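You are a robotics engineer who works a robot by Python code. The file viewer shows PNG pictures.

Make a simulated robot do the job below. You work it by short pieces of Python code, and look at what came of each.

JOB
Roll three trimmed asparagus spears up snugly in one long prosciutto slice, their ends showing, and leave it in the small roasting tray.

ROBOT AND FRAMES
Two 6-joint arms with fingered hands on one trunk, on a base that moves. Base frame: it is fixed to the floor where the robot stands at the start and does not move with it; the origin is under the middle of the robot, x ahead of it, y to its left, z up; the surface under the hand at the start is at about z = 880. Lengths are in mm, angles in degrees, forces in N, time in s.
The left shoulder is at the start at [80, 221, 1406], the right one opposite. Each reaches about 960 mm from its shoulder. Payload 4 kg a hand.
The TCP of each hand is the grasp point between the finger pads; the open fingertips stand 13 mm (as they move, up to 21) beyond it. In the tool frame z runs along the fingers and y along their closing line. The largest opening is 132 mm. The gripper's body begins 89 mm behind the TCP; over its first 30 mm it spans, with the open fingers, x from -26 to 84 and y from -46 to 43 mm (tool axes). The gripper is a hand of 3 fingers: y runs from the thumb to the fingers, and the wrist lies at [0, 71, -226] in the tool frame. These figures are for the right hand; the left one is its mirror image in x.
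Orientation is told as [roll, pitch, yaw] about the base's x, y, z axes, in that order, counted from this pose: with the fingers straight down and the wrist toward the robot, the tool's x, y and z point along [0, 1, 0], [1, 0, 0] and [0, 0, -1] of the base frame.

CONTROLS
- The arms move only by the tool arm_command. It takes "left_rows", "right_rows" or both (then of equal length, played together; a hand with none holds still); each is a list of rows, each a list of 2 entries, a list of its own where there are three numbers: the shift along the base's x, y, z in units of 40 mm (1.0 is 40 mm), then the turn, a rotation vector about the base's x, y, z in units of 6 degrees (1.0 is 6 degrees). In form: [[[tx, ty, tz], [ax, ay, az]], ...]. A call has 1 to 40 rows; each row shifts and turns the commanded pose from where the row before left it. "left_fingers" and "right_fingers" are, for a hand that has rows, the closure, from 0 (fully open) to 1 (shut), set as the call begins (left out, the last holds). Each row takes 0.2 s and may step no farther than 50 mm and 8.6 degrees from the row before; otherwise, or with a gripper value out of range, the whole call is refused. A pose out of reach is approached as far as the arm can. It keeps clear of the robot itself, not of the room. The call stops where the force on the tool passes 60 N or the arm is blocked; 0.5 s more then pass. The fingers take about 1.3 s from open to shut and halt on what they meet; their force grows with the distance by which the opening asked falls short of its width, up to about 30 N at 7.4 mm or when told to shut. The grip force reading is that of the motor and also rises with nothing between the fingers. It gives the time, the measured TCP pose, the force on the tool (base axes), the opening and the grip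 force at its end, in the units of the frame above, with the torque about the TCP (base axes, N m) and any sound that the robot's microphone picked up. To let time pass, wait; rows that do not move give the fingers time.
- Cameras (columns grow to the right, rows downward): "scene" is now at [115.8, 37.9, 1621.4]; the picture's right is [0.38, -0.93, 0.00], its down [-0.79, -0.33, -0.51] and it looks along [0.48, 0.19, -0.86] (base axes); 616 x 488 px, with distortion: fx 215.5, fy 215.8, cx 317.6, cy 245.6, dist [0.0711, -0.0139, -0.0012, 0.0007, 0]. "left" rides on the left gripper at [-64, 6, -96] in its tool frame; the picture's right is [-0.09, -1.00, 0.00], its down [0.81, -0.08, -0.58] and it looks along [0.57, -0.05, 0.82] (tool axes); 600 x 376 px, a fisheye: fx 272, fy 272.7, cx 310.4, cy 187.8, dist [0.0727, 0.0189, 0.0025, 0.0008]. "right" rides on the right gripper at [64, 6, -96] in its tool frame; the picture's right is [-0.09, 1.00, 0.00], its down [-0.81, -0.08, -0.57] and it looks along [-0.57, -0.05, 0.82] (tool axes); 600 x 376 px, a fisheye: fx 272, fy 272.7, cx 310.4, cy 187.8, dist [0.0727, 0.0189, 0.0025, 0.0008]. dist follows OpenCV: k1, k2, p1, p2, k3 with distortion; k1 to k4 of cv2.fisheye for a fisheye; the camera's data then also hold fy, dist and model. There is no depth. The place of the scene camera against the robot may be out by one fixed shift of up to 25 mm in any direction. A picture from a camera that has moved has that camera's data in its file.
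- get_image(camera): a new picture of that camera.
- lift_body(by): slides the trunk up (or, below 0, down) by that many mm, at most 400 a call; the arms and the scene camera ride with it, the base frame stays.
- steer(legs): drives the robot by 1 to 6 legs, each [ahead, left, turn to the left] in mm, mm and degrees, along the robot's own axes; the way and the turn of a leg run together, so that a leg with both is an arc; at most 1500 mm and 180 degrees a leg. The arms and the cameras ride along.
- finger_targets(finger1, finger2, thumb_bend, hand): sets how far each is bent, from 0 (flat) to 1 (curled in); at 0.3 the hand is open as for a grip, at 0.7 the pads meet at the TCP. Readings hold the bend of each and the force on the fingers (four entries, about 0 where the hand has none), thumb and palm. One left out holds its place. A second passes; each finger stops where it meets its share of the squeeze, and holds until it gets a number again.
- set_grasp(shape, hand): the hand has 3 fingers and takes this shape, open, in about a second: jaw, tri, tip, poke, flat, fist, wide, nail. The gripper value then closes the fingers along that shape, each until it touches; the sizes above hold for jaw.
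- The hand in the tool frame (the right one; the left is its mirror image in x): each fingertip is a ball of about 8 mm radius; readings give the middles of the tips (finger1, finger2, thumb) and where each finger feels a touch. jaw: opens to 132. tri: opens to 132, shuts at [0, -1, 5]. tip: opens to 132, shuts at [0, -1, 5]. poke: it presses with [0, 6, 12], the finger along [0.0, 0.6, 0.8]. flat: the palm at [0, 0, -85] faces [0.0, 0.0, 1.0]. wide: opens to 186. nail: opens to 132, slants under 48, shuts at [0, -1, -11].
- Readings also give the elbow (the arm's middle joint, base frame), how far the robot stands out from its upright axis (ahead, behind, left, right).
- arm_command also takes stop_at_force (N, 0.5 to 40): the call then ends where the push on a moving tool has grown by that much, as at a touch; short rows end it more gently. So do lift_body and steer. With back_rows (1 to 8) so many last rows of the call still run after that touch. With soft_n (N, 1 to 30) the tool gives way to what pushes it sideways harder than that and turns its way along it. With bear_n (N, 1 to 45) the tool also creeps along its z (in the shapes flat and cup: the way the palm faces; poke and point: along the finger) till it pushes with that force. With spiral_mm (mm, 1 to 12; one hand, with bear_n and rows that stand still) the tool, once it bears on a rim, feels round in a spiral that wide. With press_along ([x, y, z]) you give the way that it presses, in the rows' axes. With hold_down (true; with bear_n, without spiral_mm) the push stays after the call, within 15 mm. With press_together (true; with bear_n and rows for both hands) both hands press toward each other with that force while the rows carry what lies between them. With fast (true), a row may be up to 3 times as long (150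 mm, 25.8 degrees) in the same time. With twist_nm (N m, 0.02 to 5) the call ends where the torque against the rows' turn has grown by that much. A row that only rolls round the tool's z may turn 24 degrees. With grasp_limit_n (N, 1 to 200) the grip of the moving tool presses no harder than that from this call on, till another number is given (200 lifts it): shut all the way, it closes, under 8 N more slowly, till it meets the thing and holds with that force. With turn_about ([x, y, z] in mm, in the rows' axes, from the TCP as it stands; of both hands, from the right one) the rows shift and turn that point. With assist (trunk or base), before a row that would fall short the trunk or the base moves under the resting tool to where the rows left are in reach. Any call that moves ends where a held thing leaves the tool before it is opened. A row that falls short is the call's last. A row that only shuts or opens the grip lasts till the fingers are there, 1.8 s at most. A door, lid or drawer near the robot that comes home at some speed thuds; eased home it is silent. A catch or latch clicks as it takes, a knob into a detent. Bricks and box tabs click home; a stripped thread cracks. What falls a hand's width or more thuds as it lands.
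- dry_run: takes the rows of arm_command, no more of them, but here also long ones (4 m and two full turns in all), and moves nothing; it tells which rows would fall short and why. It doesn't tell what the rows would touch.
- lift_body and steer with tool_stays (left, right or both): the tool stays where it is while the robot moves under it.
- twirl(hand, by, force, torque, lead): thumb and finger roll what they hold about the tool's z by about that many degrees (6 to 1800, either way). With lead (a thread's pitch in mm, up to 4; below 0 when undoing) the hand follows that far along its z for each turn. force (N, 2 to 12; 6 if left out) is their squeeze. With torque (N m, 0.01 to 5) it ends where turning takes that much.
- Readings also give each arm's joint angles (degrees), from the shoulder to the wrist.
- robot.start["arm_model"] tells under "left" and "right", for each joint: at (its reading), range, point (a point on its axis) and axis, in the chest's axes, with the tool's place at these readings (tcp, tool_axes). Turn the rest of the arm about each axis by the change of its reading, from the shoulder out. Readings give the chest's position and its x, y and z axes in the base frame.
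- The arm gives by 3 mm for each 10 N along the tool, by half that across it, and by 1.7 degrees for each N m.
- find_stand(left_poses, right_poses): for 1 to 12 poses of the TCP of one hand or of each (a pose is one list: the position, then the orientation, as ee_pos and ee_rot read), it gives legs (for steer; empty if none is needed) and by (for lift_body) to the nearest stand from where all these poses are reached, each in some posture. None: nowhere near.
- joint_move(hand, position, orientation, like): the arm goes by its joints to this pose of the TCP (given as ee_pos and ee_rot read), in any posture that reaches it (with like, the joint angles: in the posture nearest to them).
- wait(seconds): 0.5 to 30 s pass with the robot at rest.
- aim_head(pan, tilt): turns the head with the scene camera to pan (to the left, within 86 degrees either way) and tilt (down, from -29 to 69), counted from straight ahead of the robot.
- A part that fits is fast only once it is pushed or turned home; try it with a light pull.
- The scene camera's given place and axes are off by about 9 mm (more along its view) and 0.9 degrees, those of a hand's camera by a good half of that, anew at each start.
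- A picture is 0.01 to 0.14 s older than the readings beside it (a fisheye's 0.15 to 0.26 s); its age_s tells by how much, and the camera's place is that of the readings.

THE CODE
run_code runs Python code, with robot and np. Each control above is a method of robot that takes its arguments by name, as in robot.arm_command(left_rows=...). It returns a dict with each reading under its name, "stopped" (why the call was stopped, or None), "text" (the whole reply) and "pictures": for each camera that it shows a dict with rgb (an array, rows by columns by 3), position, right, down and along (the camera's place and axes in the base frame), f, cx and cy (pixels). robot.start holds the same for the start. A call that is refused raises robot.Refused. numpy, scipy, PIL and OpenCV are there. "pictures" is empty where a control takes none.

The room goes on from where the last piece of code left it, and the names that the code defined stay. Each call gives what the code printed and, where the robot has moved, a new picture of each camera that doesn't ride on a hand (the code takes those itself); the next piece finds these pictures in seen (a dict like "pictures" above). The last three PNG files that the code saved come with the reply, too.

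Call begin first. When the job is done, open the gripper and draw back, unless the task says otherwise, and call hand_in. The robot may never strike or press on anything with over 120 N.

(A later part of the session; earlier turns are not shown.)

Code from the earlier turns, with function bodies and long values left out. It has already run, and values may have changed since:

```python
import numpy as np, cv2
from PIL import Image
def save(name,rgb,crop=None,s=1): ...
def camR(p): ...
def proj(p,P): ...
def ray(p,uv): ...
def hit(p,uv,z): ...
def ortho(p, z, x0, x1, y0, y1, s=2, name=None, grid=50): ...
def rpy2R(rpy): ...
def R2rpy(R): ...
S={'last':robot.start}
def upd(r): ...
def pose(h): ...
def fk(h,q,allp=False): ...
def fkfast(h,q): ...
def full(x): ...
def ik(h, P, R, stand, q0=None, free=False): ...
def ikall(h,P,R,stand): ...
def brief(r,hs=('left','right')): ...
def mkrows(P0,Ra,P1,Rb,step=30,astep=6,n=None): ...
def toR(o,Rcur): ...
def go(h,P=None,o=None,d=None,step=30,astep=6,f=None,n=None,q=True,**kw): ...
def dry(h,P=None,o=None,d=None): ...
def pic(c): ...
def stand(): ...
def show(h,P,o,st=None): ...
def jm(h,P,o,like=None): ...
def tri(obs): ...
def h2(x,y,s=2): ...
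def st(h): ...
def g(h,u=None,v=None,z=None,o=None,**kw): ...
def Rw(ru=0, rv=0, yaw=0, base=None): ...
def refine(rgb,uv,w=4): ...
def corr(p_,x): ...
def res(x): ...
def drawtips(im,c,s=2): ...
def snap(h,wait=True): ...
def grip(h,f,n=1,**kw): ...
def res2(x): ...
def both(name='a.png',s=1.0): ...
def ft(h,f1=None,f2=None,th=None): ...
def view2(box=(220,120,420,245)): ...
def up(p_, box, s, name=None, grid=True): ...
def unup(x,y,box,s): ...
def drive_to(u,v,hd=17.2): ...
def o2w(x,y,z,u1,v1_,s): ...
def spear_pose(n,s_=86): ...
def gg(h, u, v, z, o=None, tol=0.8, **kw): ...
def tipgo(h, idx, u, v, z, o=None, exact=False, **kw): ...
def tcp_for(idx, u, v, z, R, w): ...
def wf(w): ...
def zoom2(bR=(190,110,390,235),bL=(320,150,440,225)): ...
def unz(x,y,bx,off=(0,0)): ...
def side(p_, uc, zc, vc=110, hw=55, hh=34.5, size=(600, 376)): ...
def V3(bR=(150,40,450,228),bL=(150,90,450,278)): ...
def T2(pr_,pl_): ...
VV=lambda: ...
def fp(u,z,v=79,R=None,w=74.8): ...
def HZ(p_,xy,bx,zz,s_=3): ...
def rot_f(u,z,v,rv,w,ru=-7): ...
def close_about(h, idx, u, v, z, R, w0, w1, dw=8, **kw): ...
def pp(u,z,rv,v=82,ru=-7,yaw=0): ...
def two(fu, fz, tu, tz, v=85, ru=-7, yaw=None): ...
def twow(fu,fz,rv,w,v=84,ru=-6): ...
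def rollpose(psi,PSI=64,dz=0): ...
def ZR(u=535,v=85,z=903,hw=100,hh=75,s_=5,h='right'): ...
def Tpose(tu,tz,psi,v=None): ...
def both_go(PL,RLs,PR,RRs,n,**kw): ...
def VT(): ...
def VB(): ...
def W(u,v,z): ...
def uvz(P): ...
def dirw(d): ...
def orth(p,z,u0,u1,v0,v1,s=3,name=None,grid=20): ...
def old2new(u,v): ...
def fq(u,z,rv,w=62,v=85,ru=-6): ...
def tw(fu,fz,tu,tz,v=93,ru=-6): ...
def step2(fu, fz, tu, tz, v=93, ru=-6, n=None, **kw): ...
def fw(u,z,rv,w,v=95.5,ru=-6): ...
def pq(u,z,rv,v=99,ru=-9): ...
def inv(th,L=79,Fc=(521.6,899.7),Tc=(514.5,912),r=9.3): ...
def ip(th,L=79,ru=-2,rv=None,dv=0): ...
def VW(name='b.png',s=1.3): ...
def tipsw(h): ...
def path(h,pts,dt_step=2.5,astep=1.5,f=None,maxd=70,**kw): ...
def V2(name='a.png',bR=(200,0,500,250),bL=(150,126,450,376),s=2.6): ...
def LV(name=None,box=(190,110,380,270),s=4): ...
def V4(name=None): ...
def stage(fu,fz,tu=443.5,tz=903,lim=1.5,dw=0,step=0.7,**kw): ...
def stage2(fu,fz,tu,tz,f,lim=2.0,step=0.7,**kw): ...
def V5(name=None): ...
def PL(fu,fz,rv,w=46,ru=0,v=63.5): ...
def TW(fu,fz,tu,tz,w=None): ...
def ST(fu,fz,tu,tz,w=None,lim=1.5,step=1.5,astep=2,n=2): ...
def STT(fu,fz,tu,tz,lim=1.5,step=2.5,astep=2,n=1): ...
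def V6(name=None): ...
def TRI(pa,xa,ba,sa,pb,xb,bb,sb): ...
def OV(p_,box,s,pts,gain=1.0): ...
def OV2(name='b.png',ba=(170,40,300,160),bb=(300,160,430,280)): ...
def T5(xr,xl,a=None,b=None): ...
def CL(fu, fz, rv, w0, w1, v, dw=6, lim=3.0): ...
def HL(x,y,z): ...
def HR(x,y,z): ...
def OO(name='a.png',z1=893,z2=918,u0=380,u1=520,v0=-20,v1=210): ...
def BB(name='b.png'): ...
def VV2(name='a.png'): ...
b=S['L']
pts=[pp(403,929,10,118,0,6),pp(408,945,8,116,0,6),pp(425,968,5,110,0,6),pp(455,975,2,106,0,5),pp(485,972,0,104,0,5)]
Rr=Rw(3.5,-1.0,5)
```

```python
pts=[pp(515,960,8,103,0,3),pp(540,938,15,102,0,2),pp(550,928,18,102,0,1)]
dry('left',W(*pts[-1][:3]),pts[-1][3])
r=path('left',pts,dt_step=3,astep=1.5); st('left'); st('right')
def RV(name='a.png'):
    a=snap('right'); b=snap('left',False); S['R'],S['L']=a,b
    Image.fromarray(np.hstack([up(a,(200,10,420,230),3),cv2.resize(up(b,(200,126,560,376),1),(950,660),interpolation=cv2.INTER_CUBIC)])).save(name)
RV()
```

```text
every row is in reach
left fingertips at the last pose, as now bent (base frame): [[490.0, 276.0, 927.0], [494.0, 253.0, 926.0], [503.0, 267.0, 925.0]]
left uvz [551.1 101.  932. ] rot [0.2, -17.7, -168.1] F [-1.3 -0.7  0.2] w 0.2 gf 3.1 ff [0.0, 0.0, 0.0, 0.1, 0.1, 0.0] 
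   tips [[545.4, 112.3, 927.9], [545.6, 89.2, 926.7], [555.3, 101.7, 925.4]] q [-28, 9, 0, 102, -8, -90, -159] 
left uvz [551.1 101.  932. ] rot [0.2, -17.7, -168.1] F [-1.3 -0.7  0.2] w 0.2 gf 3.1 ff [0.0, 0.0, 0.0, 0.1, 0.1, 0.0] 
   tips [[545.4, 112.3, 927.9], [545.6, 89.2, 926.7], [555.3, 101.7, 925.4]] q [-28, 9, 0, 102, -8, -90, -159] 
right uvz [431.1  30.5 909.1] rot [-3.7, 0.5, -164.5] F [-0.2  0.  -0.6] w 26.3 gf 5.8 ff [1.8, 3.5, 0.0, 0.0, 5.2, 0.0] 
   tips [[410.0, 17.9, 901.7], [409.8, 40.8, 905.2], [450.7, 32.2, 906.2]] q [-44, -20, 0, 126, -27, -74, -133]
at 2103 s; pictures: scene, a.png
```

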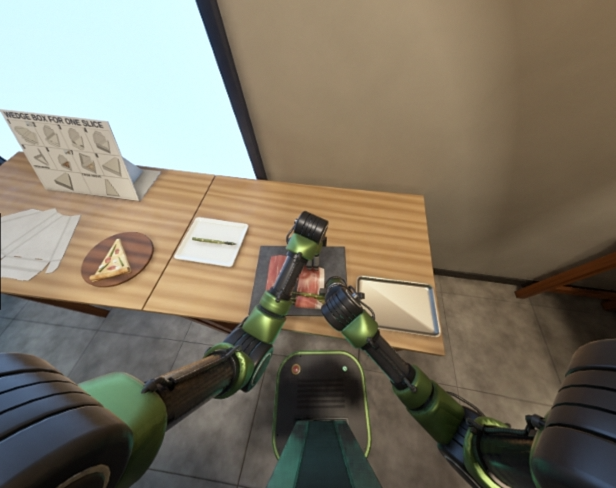

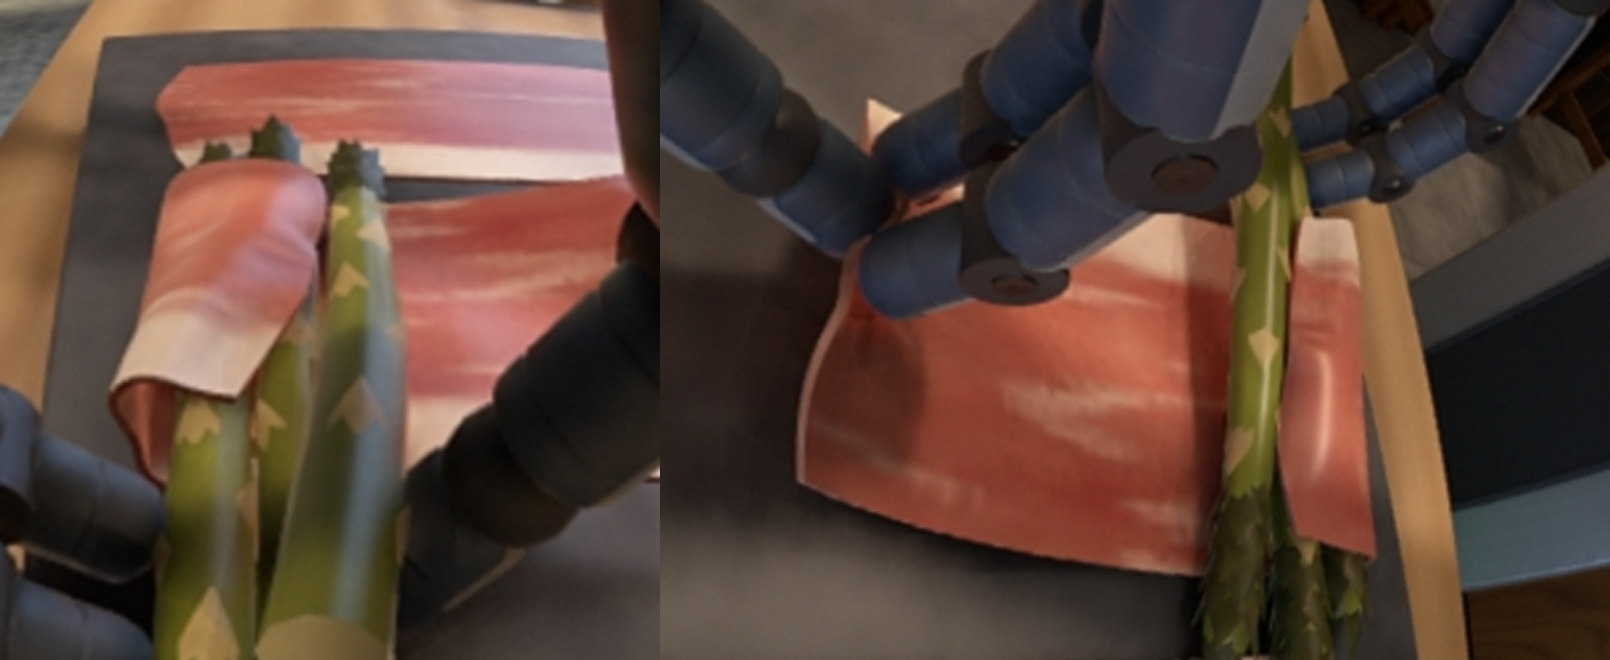

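```python
r=path('left',[pp(563,926,18,101,0,1)],dt_step=1.5,astep=1.5); st('left'); st('right')
RV()
```

```text
left uvz [566.1 100.8 931.3] rot [0.1, -17.9, -168.7] F [-0.9  0.1 -0.5] w 0.2 gf 3.9 ff [0.0, 0.0, 0.0, 0.1, 0.0, 0.1] 
   tips [[560.6, 112.1, 927.2], [560.5, 89.0, 926.0], [570.3, 101.4, 924.7]] q [-27, 11, 0, 99, -8, -89, -160] 
left uvz [566.1 100.8 931.3] rot [0.1, -17.9, -168.7] F [-0.9  0.1 -0.5] w 0.2 gf 3.9 ff [0.0, 0.0, 0.0, 0.1, 0.0, 0.1] 
   tips [[560.6, 112.1, 927.2], [560.5, 89.0, 926.0], [570.3, 101.4, 924.7]] q [-27, 11, 0, 99, -8, -89, -160] 
right uvz [431.   30.4 909.1] rot [-3.9, 0.4, -164.5] F [ 0.6 -0.4  0.5] w 26.3 gf 5.3 ff [1.9, 3.3, 0.0, 0.0, 5.4, 0.0] 
   tips [[409.9, 17.8, 901.7], [409.8, 40.7, 905.3], [450.7, 32.1, 906.1]] q [-44, -20, 0, 126, -27, -74, -133]
at 2108 s; pictures: scene, a.png
```

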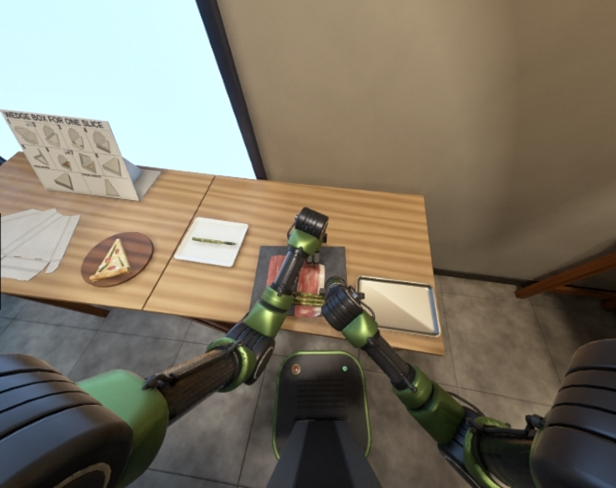

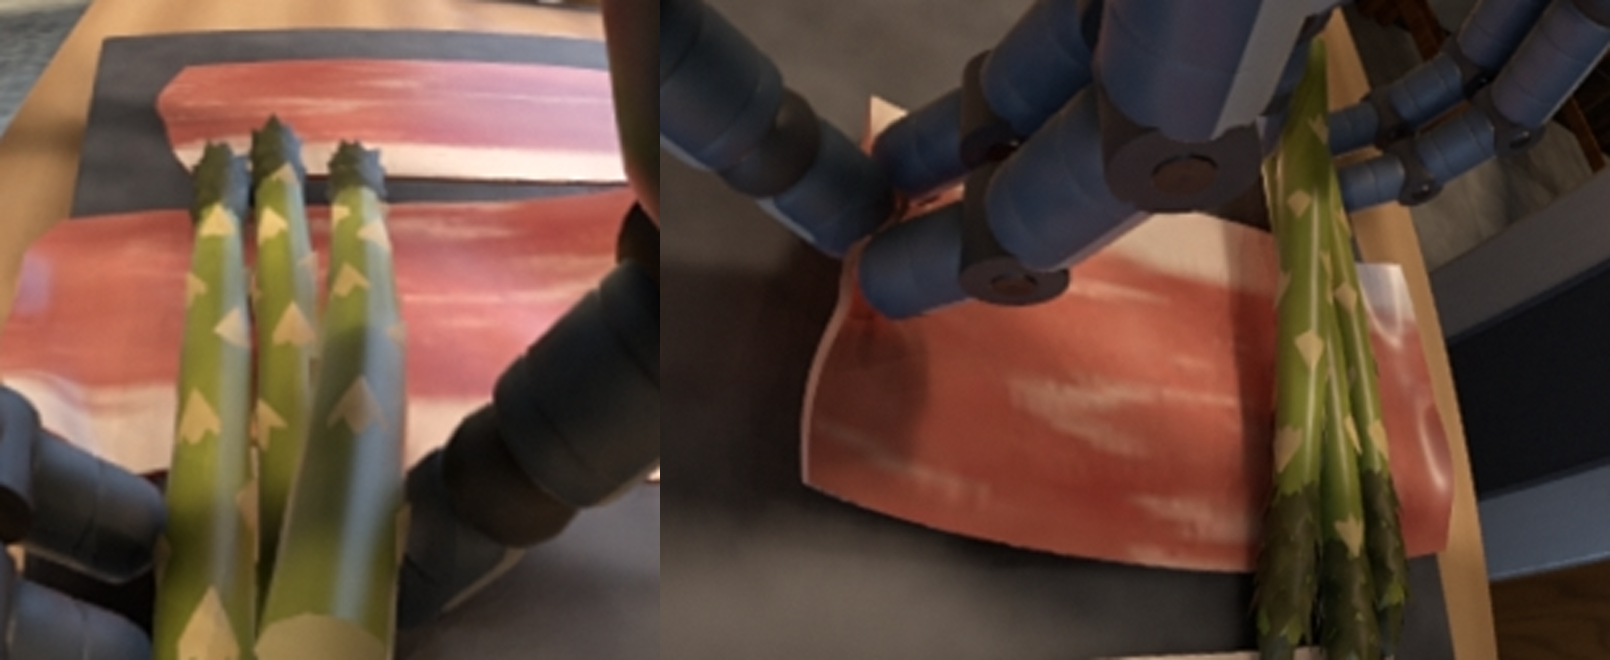

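```python
pts=[pp(548,958,12,102,0,1),pp(508,994,5,103,0,1),pp(468,1009,0,104,0,1)]
dry('left',W(*pts[-1][:3]),pts[-1][3])
r=path('left',pts,dt_step=4,astep=1.5); st('left'); st('right')
def R1(name='a.png'):
    a=snap('right'); S['R']=a
    Image.fromarray(np.hstack([up(a,(130,0,470,320),2.4)])).save(name)
R1()
```

```text
every row is in reach
left fingertips at the last pose, as now bent (base frame): [[408.0, 264.0, 1007.0], [413.0, 241.0, 1006.0], [421.0, 255.0, 1008.0]]
left uvz [ 466.4  104.4 1014.8] rot [0.0, -0.3, -168.5] F [-0.7  0.  -0.2] w 0.2 gf 3.2 ff [0.0, 0.0, 0.0, 0.0, 0.1, 0.0] 
   tips [[462.3, 115.7, 1009.3], [462.7, 92.6, 1008.0], [472.4, 105.1, 1009.8]] q [-39, -7, 0, 133, -20, -91, -154] 
left uvz [ 466.4  104.4 1014.8] rot [0.0, -0.3, -168.5] F [-0.7  0.  -0.2] w 0.2 gf 3.2 ff [0.0, 0.0, 0.0, 0.0, 0.1, 0.0] 
   tips [[462.3, 115.7, 1009.3], [462.7, 92.6, 1008.0], [472.4, 105.1, 1009.8]] q [-39, -7, 0, 133, -20, -91, -154] 
right uvz [431.   30.5 909.1] rot [-3.6, 0.4, -164.5] F [-0.3  0.1 -0.2] w 26.3 gf 5.6 ff [1.9, 3.3, 0.0, 0.0, 5.2, 0.1] 
   tips [[409.8, 17.9, 901.8], [409.7, 40.8, 905.2], [450.6, 32.2, 906.1]] q [-44, -20, 0, 126, -27, -74, -133]
at 2119 s; pictures: scene, a.png
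```

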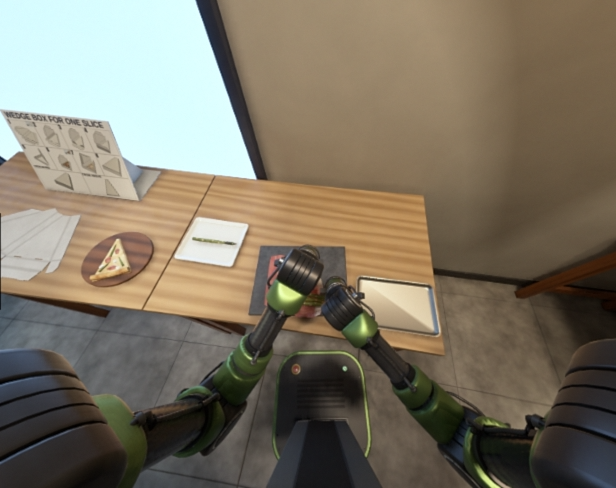

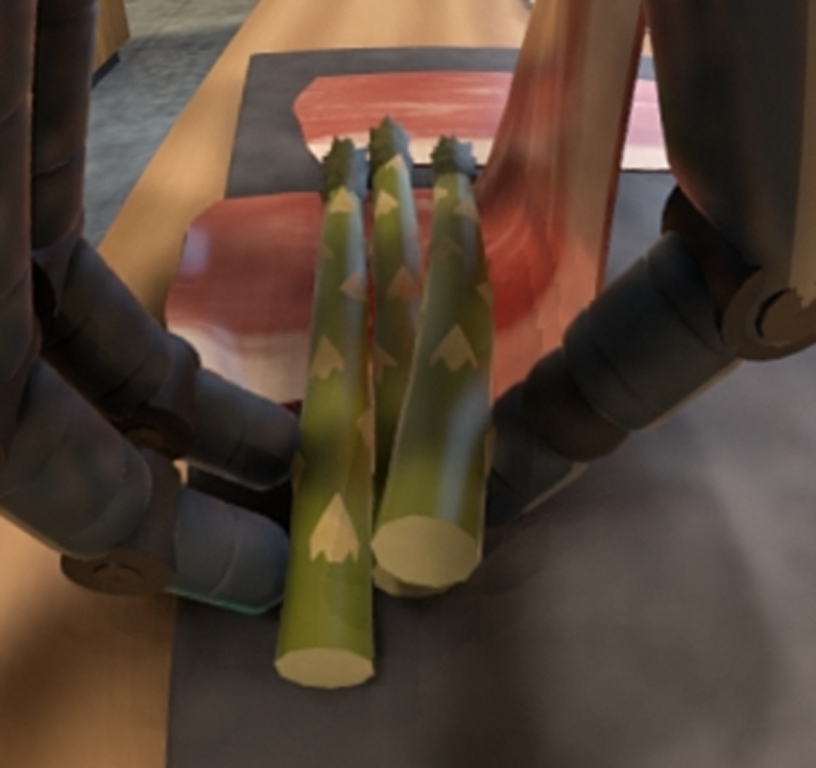

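```python
r=path('left',[pp(432,1011,-4,104,0,1)],dt_step=3,astep=1.5); st('left')
i1=up(snap('right'),(160,10,440,300),2.6)
r=path('left',[pp(402,1002,-8,104,0,1)],dt_step=2.5,astep=1.5); st('left')
S['R']=snap('right'); i2=up(S['R'],(160,10,440,300),2.6)
Image.fromarray(np.hstack([i1,i2])).save('a.png')
```

```text
left uvz [ 432.4  101.8 1014. ] rot [0.3, 4.3, -168.4] F [ 0.   0.1 -0.5] w 0.2 gf 3.2 ff [0.0, 0.1, 0.0, 0.1, 0.0, 0.0] 
   tips [[428.7, 113.1, 1008.2], [429.2, 90.0, 1007.0], [438.7, 102.5, 1009.5]] q [-45, -14, 0, 138, -26, -87, -148] 
left uvz [ 432.4  101.8 1014. ] rot [0.3, 4.3, -168.4] F [ 0.   0.1 -0.5] w 0.2 gf 3.2 ff [0.0, 0.1, 0.0, 0.1, 0.0, 0.0] 
   tips [[428.7, 113.1, 1008.2], [429.2, 90.0, 1007.0], [438.7, 102.5, 1009.5]] q [-45, -14, 0, 138, -26, -87, -148] 
left uvz [ 401.8  105.3 1006.7] rot [-0.1, 8.0, -168.3] F [-0.4  0.1 -0.3] w 0.2 gf 3.1 ff [0.0, 0.0, 0.0, 0.0, 0.1, 0.0] 
   tips [[398.5, 116.6, 1000.7], [399.1, 93.5, 999.4], [408.4, 106.0, 1002.6]] q [-53, -21, 0, 141, -33, -84, -141] 
left uvz [ 401.8  105.3 1006.7] rot [-0.1, 8.0, -168.3] F [-0.4  0.1 -0.3] w 0.2 gf 3.1 ff [0.0, 0.0, 0.0, 0.0, 0.1, 0.0] 
   tips [[398.5, 116.6, 1000.7], [399.1, 93.5, 999.4], [408.4, 106.0, 1002.6]] q [-53, -21, 0, 141, -33, -84, -141]
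at 2129 s; pictures: scene, a.png
```

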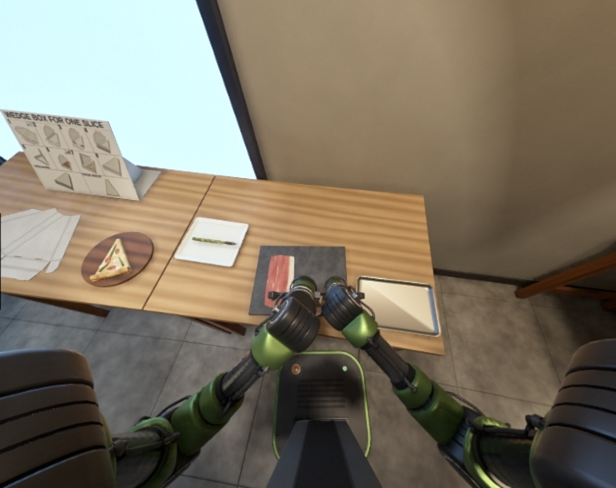

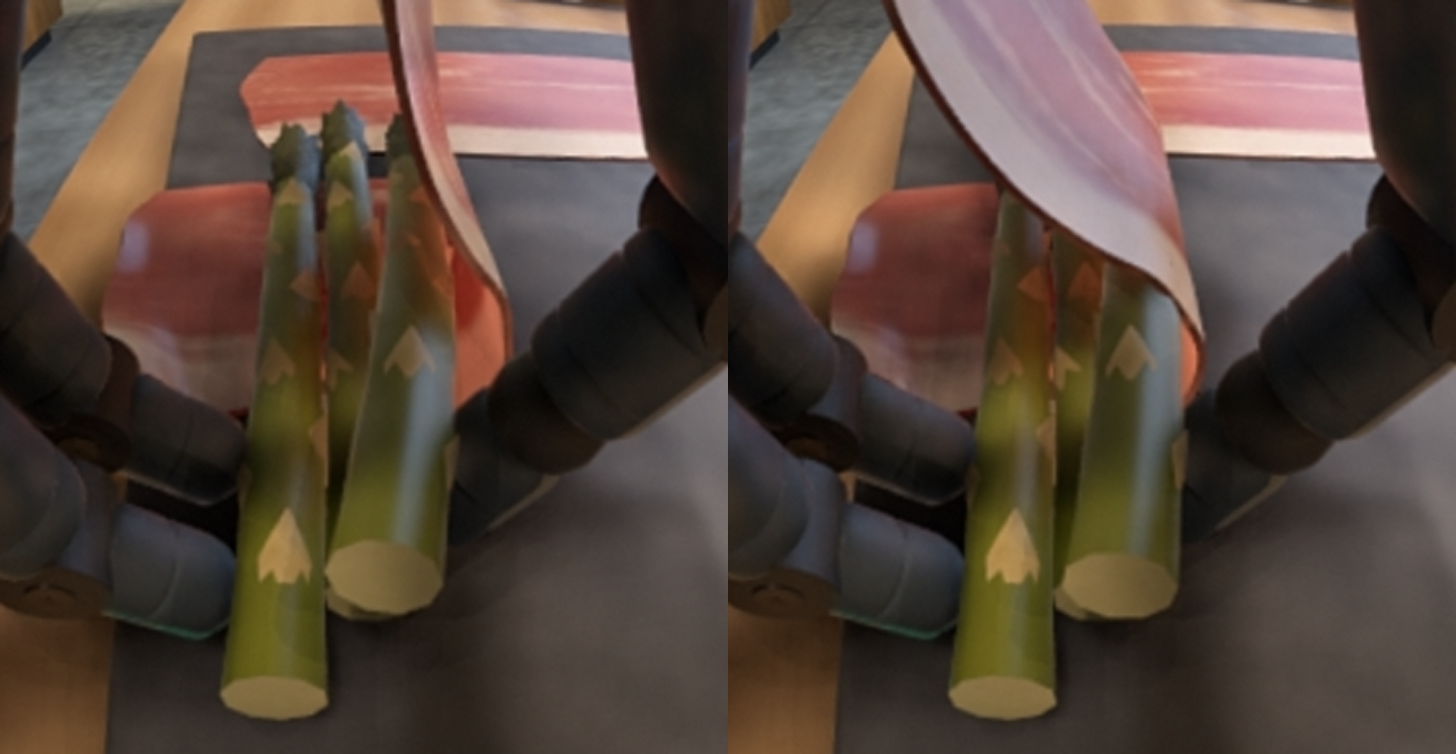

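```python
p=pp(380,989,-10,104,0,1); dry('left',W(*p[:3]),p[3])
r=path('left',[p],dt_step=2.5,astep=1.5); st('left')
def RL(name='a.png',bl=(130,226,380,376)):
    a=snap('right'); b=snap('left',False); S['R'],S['L']=a,b
    i2=up(b,bl,1); i2=cv2.resize(i2,(int(i2.shape[1]*580/i2.shape[0]),580),interpolation=cv2.INTER_CUBIC)
    Image.fromarray(np.hstack([up(a,(160,10,440,300),2),i2])).save(name)
RL()
```

```text
every row is in reach
left fingertips at the last pose, as now bent (base frame): [[322.0, 247.0, 986.0], [327.0, 224.0, 985.0], [335.0, 238.0, 989.0]]
left uvz [379.5 104.2 993. ] rot [-0.3, 9.8, -169.0] F [ 0.5  0.2 -0.7] w 0.2 gf 3.6 ff [0.0, 0.1, 0.1, 0.0, 0.0, 0.1] 
   tips [[376.5, 115.6, 987.0], [377.0, 92.5, 985.6], [386.3, 104.9, 989.1]] q [-59, -26, 0, 141, -38, -82, -133] 
left uvz [379.5 104.2 993. ] rot [-0.3, 9.8, -169.0] F [ 0.5  0.2 -0.7] w 0.2 gf 3.6 ff [0.0, 0.1, 0.1, 0.0, 0.0, 0.1] 
   tips [[376.5, 115.6, 987.0], [377.0, 92.5, 985.6], [386.3, 104.9, 989.1]] q [-59, -26, 0, 141, -38, -82, -133]
at 2135 s; pictures: scene, a.png
```

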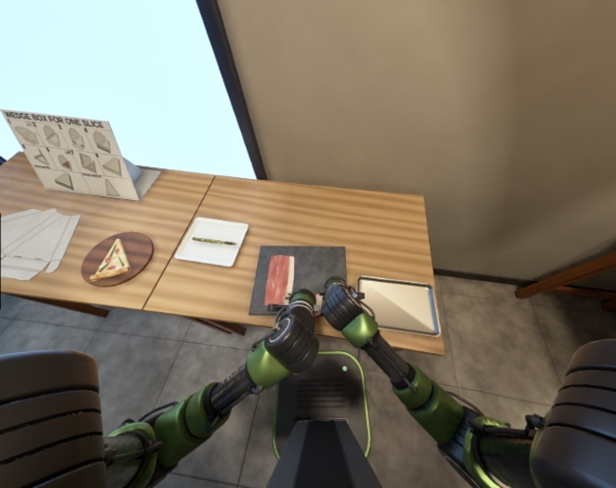

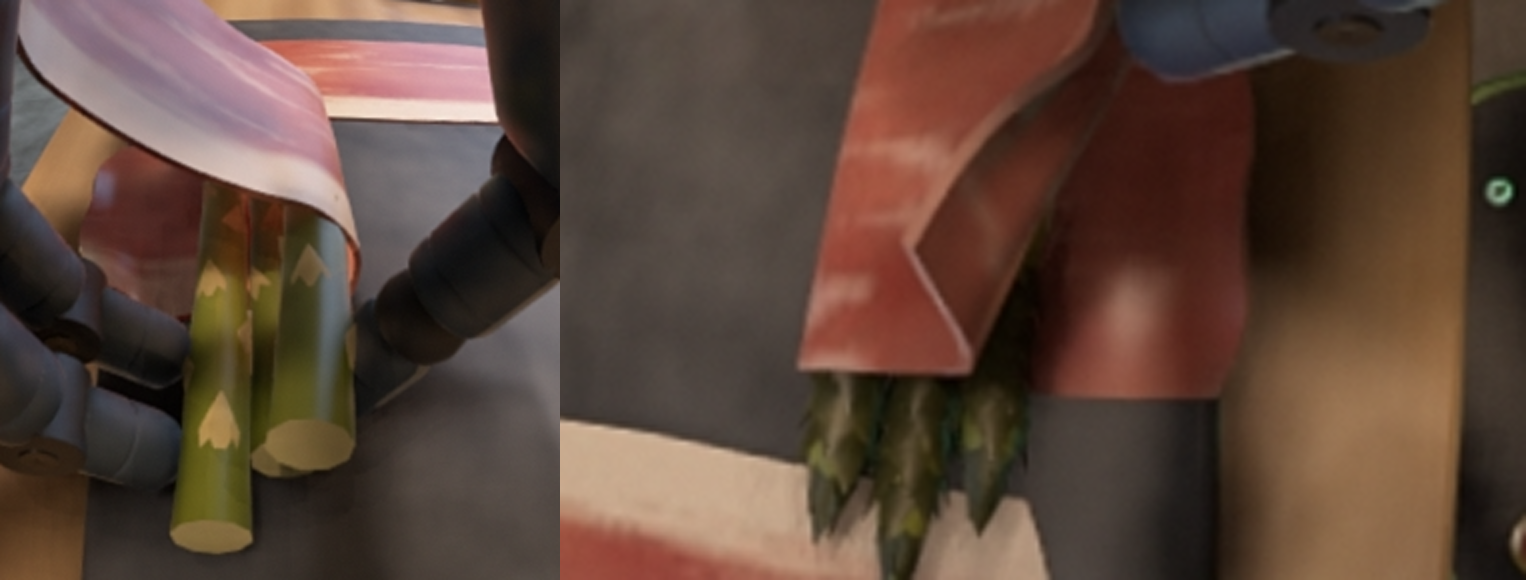

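```python
p=pp(360,977,-12,104,0,1); dry('left',W(*p[:3]),p[3])
r=path('left',[p],dt_step=2,astep=1.5); st('left'); st('right')
RL(bl=(100,226,350,376))
```

```text
every row is in reach
left fingertips at the last pose, as now bent (base frame): [[302.0, 243.0, 974.0], [307.0, 220.0, 973.0], [315.0, 234.0, 978.0]]
left uvz [357.1 105.1 980.9] rot [0.0, 12.2, -168.3] F [ 0.2  0.1 -0.3] w 0.2 gf 3.2 ff [0.1, 0.0, 0.1, 0.0, 0.0, 0.0] 
   tips [[354.2, 116.5, 974.7], [355.0, 93.4, 973.4], [364.0, 105.9, 977.3]] q [-67, -30, 0, 141, -44, -82, -124] 
left uvz [357.1 105.1 980.9] rot [0.0, 12.2, -168.3] F [ 0.2  0.1 -0.3] w 0.2 gf 3.2 ff [0.1, 0.0, 0.1, 0.0, 0.0, 0.0] 
   tips [[354.2, 116.5, 974.7], [355.0, 93.4, 973.4], [364.0, 105.9, 977.3]] q [-67, -30, 0, 141, -44, -82, -124] 
right uvz [430.6  30.9 909.3] rot [-3.6, 0.5, -164.5] F [ 0.8  0.1 -0.5] w 26.3 gf 5.8 ff [1.8, 3.2, 0.0, 0.1, 5.1, 0.1] 
   tips [[409.5, 18.2, 901.9], [409.4, 41.1, 905.4], [450.3, 32.6, 906.4]] q [-44, -20, 0, 126, -27, -74, -133]
at 2142 s; pictures: scene, a.png
```

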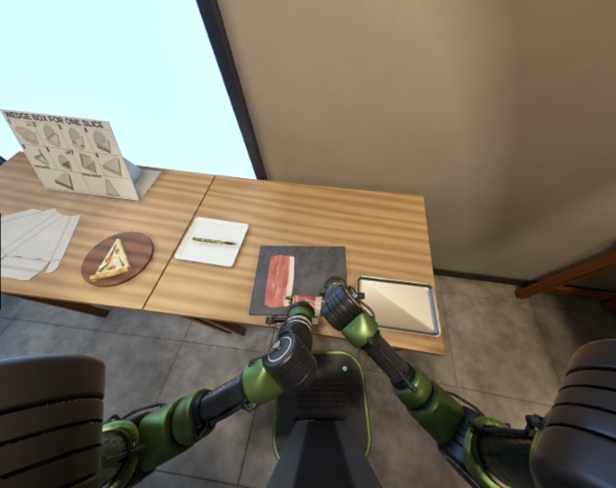

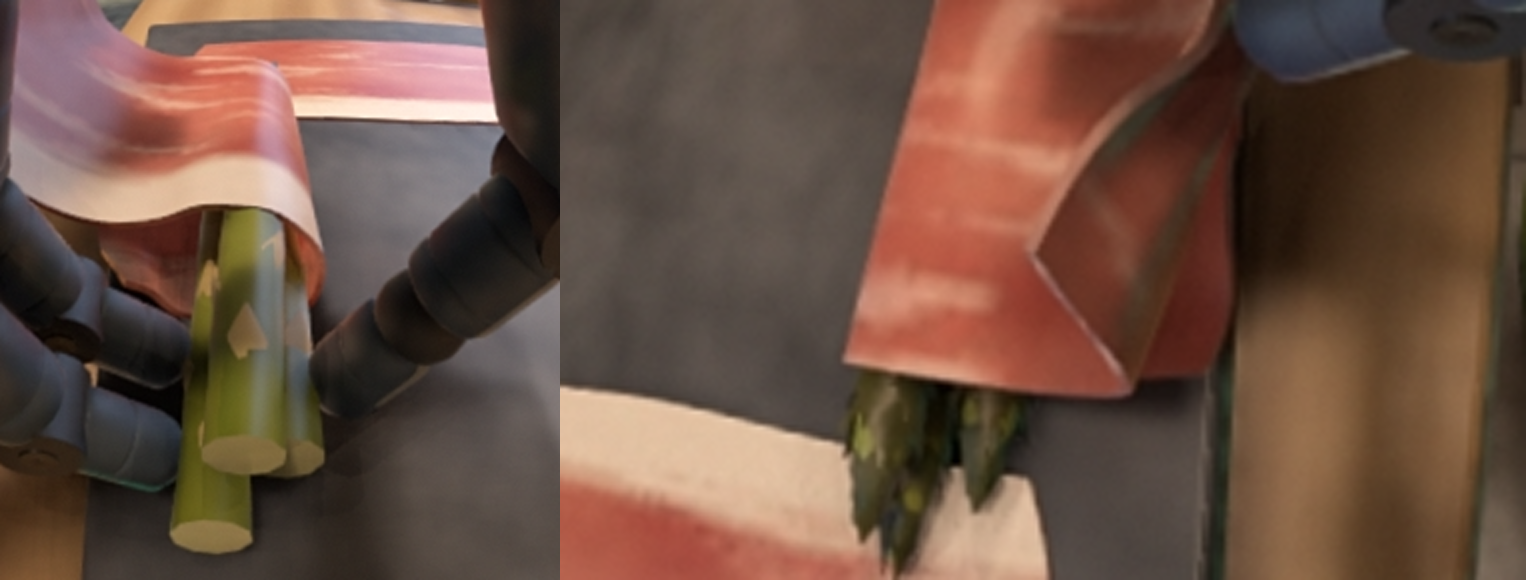

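```python
p=pp(338,962,-12,104,0,1); dry('left',W(*p[:3]),p[3])
r=path('left',[p],dt_step=2,astep=1.5); st('left'); st('right')
RL(bl=(70,226,320,376))
```

```text
every row is in reach
left fingertips at the last pose, as now bent (base frame): [[282.0, 239.0, 959.0], [287.0, 215.0, 958.0], [295.0, 229.0, 963.0]]
left uvz [337.5 102.4 965.5] rot [0.0, 11.8, -168.3] F [0.9 0.1 0.1] w 0.2 gf 3.4 ff [0.1, 0.0, 0.0, 0.0, 0.0, 0.0] 
   tips [[334.6, 113.7, 959.3], [335.3, 90.6, 958.0], [344.4, 103.1, 961.8]] q [-72, -32, 0, 139, -47, -84, -118] 
left uvz [337.5 102.4 965.5] rot [0.0, 11.8, -168.3] F [0.9 0.1 0.1] w 0.2 gf 3.4 ff [0.1, 0.0, 0.0, 0.0, 0.0, 0.0] 
   tips [[334.6, 113.7, 959.3], [335.3, 90.6, 958.0], [344.4, 103.1, 961.8]] q [-72, -32, 0, 139, -47, -84, -118] 
right uvz [430.6  30.8 909.3] rot [-3.6, 0.5, -164.5] F [-0.  -0.1 -0.3] w 26.3 gf 5.1 ff [1.8, 3.5, 0.0, 0.0, 5.0, 0.0] 
   tips [[409.5, 18.1, 901.9], [409.4, 41.0, 905.4], [450.3, 32.5, 906.4]] q [-44, -20, 0, 126, -27, -74, -133]
at 2149 s; pictures: scene, a.png
```

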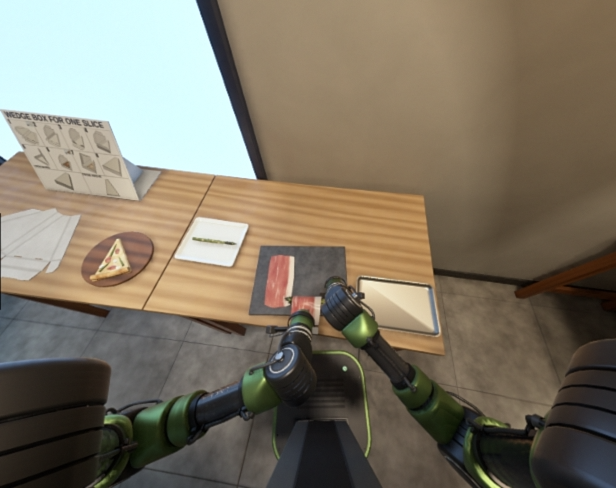

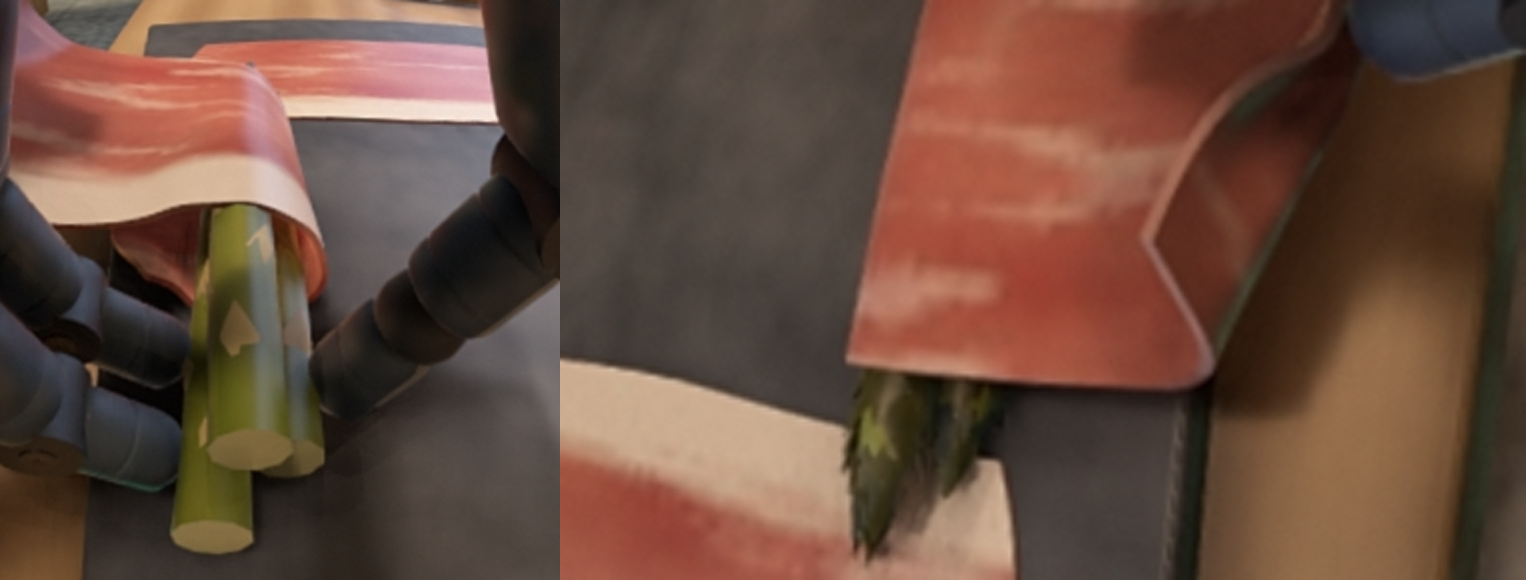

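```python
Fc=(437.5,900.3); Tc=(430.3,912.6)
print([np.round(inv(t,139,Fc,Tc)) for t in (150,135,121,105,90,70,50,30,15)])
pts=[pp(*inv(t,137,Fc,Tc),rv_,103,0,1) for t,rv_ in ((140,-12),(125,-10),(110,-6),(90,-2),(70,3),(50,8),(32,14),(18,18))]
r=path('left',pts,dt_step=4,astep=1.5); st('left'); st('right')
R1('b.png'); RV()
```

```text
[array([348., 971.]), array([364., 992.]), array([ 384., 1008.]), array([ 415., 1021.]), array([ 447., 1025.]), array([ 490., 1017.]), array([529., 995.]), array([558., 959.]), array([572., 927.])]
left uvz [569.1 103.9 940.4] rot [0.2, -17.7, -168.8] F [ 0.2 -0.   0.1] w 0.2 gf 3.5 ff [0.1, 0.0, 0.1, 0.0, 0.0, 0.1] 
   tips [[563.6, 115.2, 936.3], [563.5, 92.1, 935.1], [573.3, 104.5, 933.8]] q [-27, 12, 0, 100, -8, -91, -161] 
left uvz [569.1 103.9 940.4] rot [0.2, -17.7, -168.8] F [ 0.2 -0.   0.1] w 0.2 gf 3.5 ff [0.1, 0.0, 0.1, 0.0, 0.0, 0.1] 
   tips [[563.6, 115.2, 936.3], [563.5, 92.1, 935.1], [573.3, 104.5, 933.8]] q [-27, 12, 0, 100, -8, -91, -161] 
right uvz [431.1  30.4 909.1] rot [-3.7, 0.5, -164.4] F [-0.8 -0.3 -1.8] w 26.3 gf 5.5 ff [1.7, 3.4, 0.0, 0.0, 5.1, 0.0] 
   tips [[410.1, 17.7, 901.7], [409.9, 40.6, 905.2], [450.8, 32.1, 906.2]] q [-44, -20, 0, 126, -27, -74, -133]
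at 2170 s; pictures: scene, b.png, a.png
```

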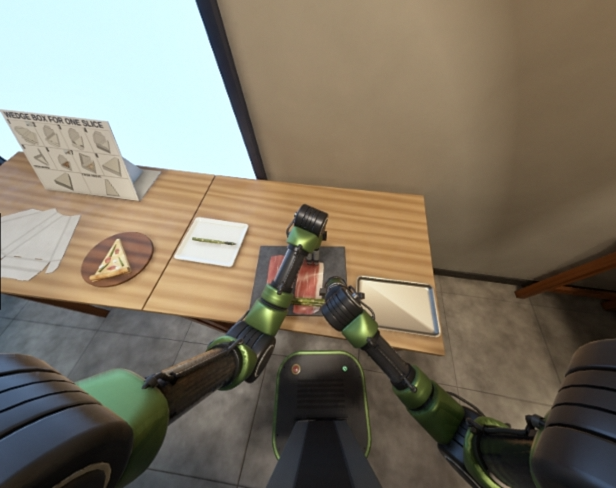

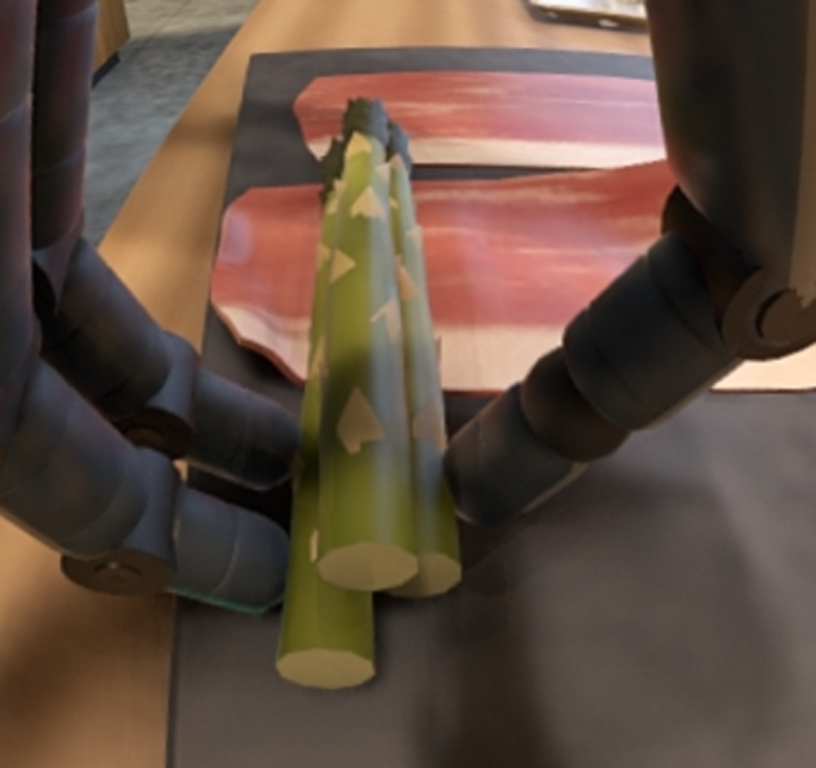

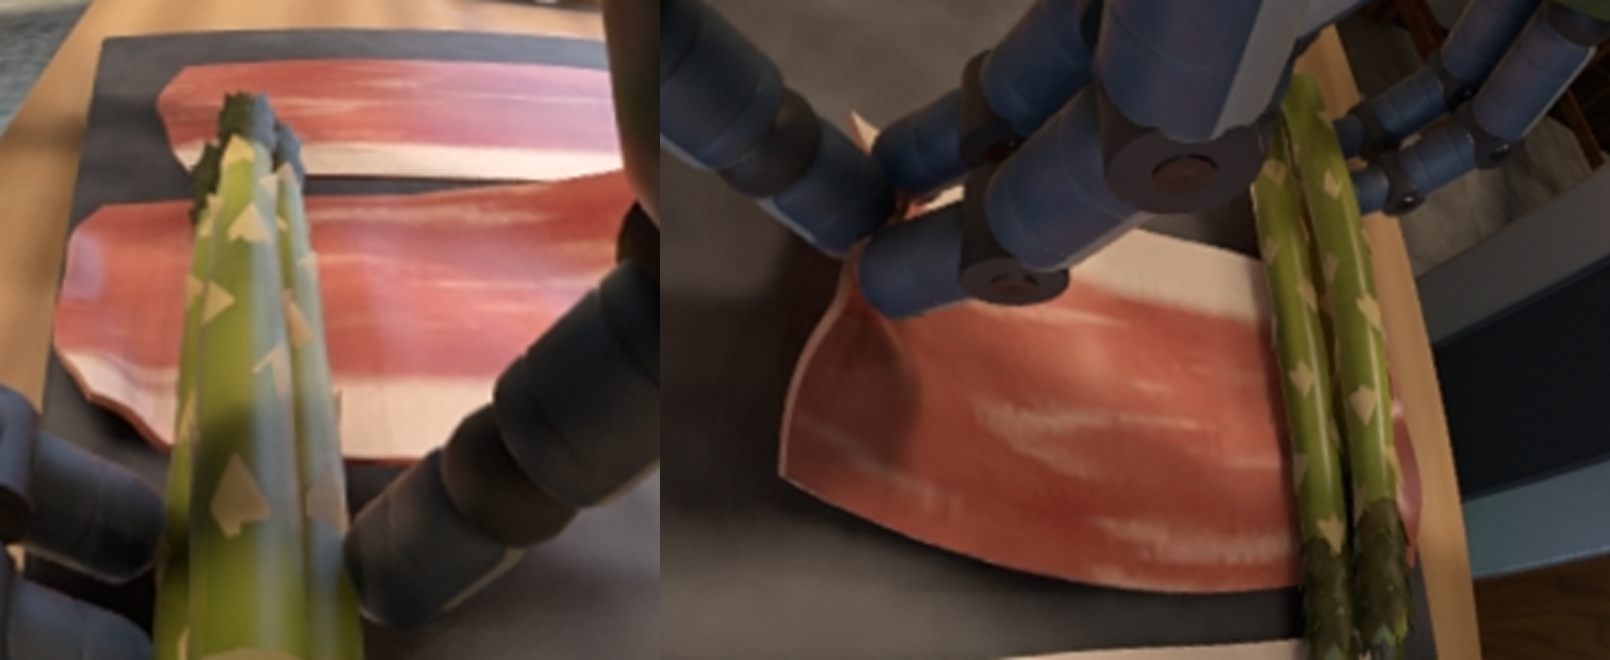

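```python
a,b=S['R'],S['L']
i1=np.array(orth(a,893,370,590,0,210,s=3.3)); i2=np.array(orth(b,893,370,590,0,210,s=3.3))
Image.fromarray(np.hstack([i1,i2])).save('a.png')
```

```text
at 2170 s; pictures: a.png
```

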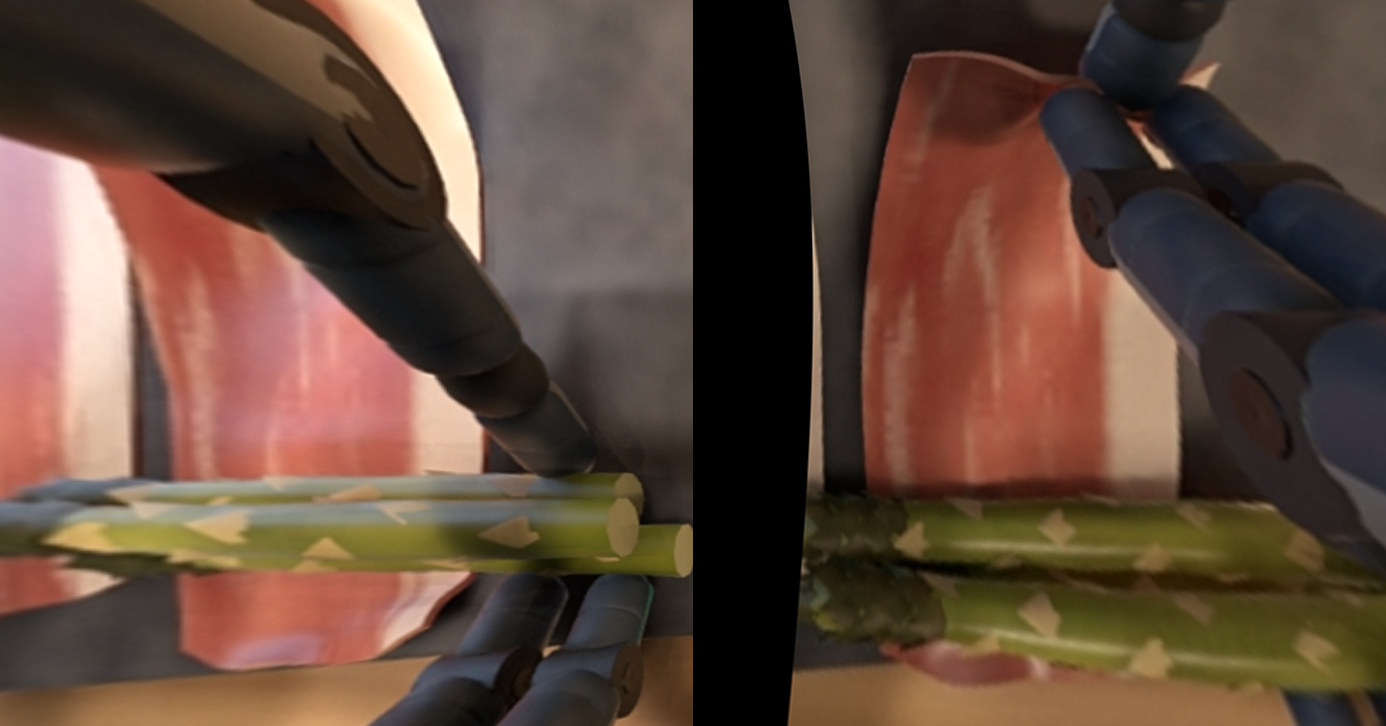

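```python
r=path('left',[pp(579,914,20,107,0,0)],dt_step=2.5,astep=1.5); st('left')
Rr=Rw(3.5,-1.0,5)
dry('right',W(508,37,909.5),Rr)
r=path('right',[(470,34,909.5,Rr)],dt_step=2.5,astep=0.6,stop_at_force=4); st('right')
R1('a.png')
```

```text
left uvz [582.3 106.8 918.4] rot [-0.1, -20.1, -169.3] F [-1.3 -0.4  0. ] w 0.2 gf 2.9 ff [0.0, 0.0, 0.0, 0.0, 0.1, 0.0] 
   tips [[576.7, 118.2, 914.6], [576.3, 95.1, 913.3], [586.2, 107.5, 911.6]] q [-26, 14, 0, 93, -7, -88, -162] 
left uvz [582.3 106.8 918.4] rot [-0.1, -20.1, -169.3] F [-1.3 -0.4  0. ] w 0.2 gf 2.9 ff [0.0, 0.0, 0.0, 0.0, 0.1, 0.0] 
   tips [[576.7, 118.2, 914.6], [576.3, 95.1, 913.3], [586.2, 107.5, 911.6]] q [-26, 14, 0, 93, -7, -88, -162] 
every row is in reach
right fingertips at the last pose, as now bent (base frame): [[448.0, 176.0, 902.0], [443.0, 200.0, 905.0], [485.0, 199.0, 907.0]]
right uvz [469.6  33.1 909.3] rot [-3.7, 0.9, -164.5] F [ 0.8 -0.  -0.1] w 26.3 gf 5.4 ff [1.7, 3.2, 0.0, 0.1, 5.1, 0.0] 
   tips [[448.5, 20.5, 901.7], [448.4, 43.4, 905.3], [489.3, 34.9, 906.5]] q [-38, -16, 0, 122, -24, -73, -138] 
right uvz [469.6  33.1 909.3] rot [-3.7, 0.9, -164.5] F [ 0.8 -0.  -0.1] w 26.3 gf 5.4 ff [1.7, 3.2, 0.0, 0.1, 5.1, 0.0] 
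   tips [[448.5, 20.5, 901.7], [448.4, 43.4, 905.3], [489.3, 34.9, 906.5]] q [-38, -16, 0, 122, -24, -73, -138]
at 2180 s; pictures: scene, a.png
```

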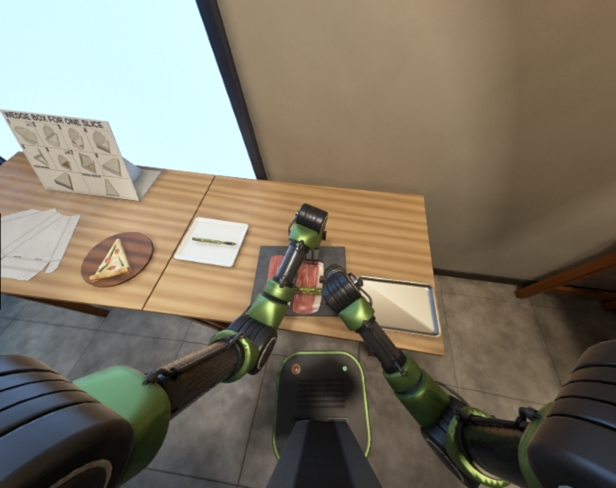

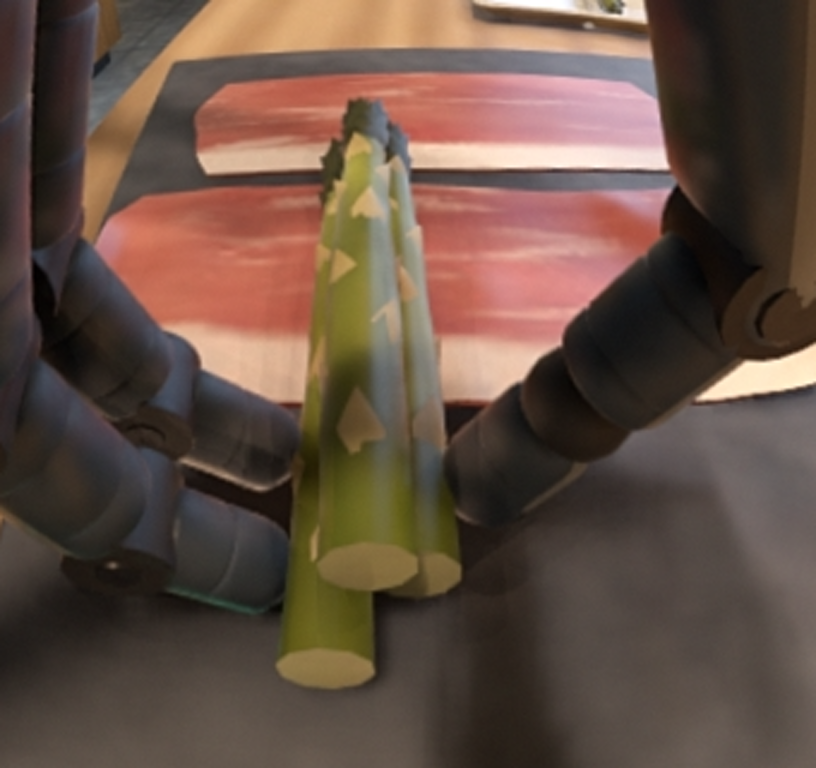

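```python
r=path('right',[(508,37,909.5,Rr)],dt_step=2.5,astep=0.6,stop_at_force=4); st('right')
a=snap('right'); b=snap('left',False); S['R'],S['L']=a,b
i1=np.array(orth(a,893,370,610,0,210,s=3.3)); i2=np.array(orth(b,893,370,610,0,210,s=3.3))
Image.fromarray(np.hstack([i1,i2])).save('a.png')
```

```text
right uvz [508.7  38.9 908.9] rot [-3.6, 1.3, -164.6] F [-0.1 -0.2 -1. ] w 26.3 gf 5.9 ff [1.9, 3.3, 0.0, 0.0, 5.1, 0.0] 
   tips [[487.7, 26.3, 901.2], [487.5, 49.2, 904.7], [528.4, 40.6, 906.2]] q [-34, -11, 0, 118, -22, -71, -143] 
right uvz [508.7  38.9 908.9] rot [-3.6, 1.3, -164.6] F [-0.1 -0.2 -1. ] w 26.3 gf 5.9 ff [1.9, 3.3, 0.0, 0.0, 5.1, 0.0] 
   tips [[487.7, 26.3, 901.2], [487.5, 49.2, 904.7], [528.4, 40.6, 906.2]] q [-34, -11, 0, 118, -22, -71, -143]
at 2187 s; pictures: scene, a.png
```

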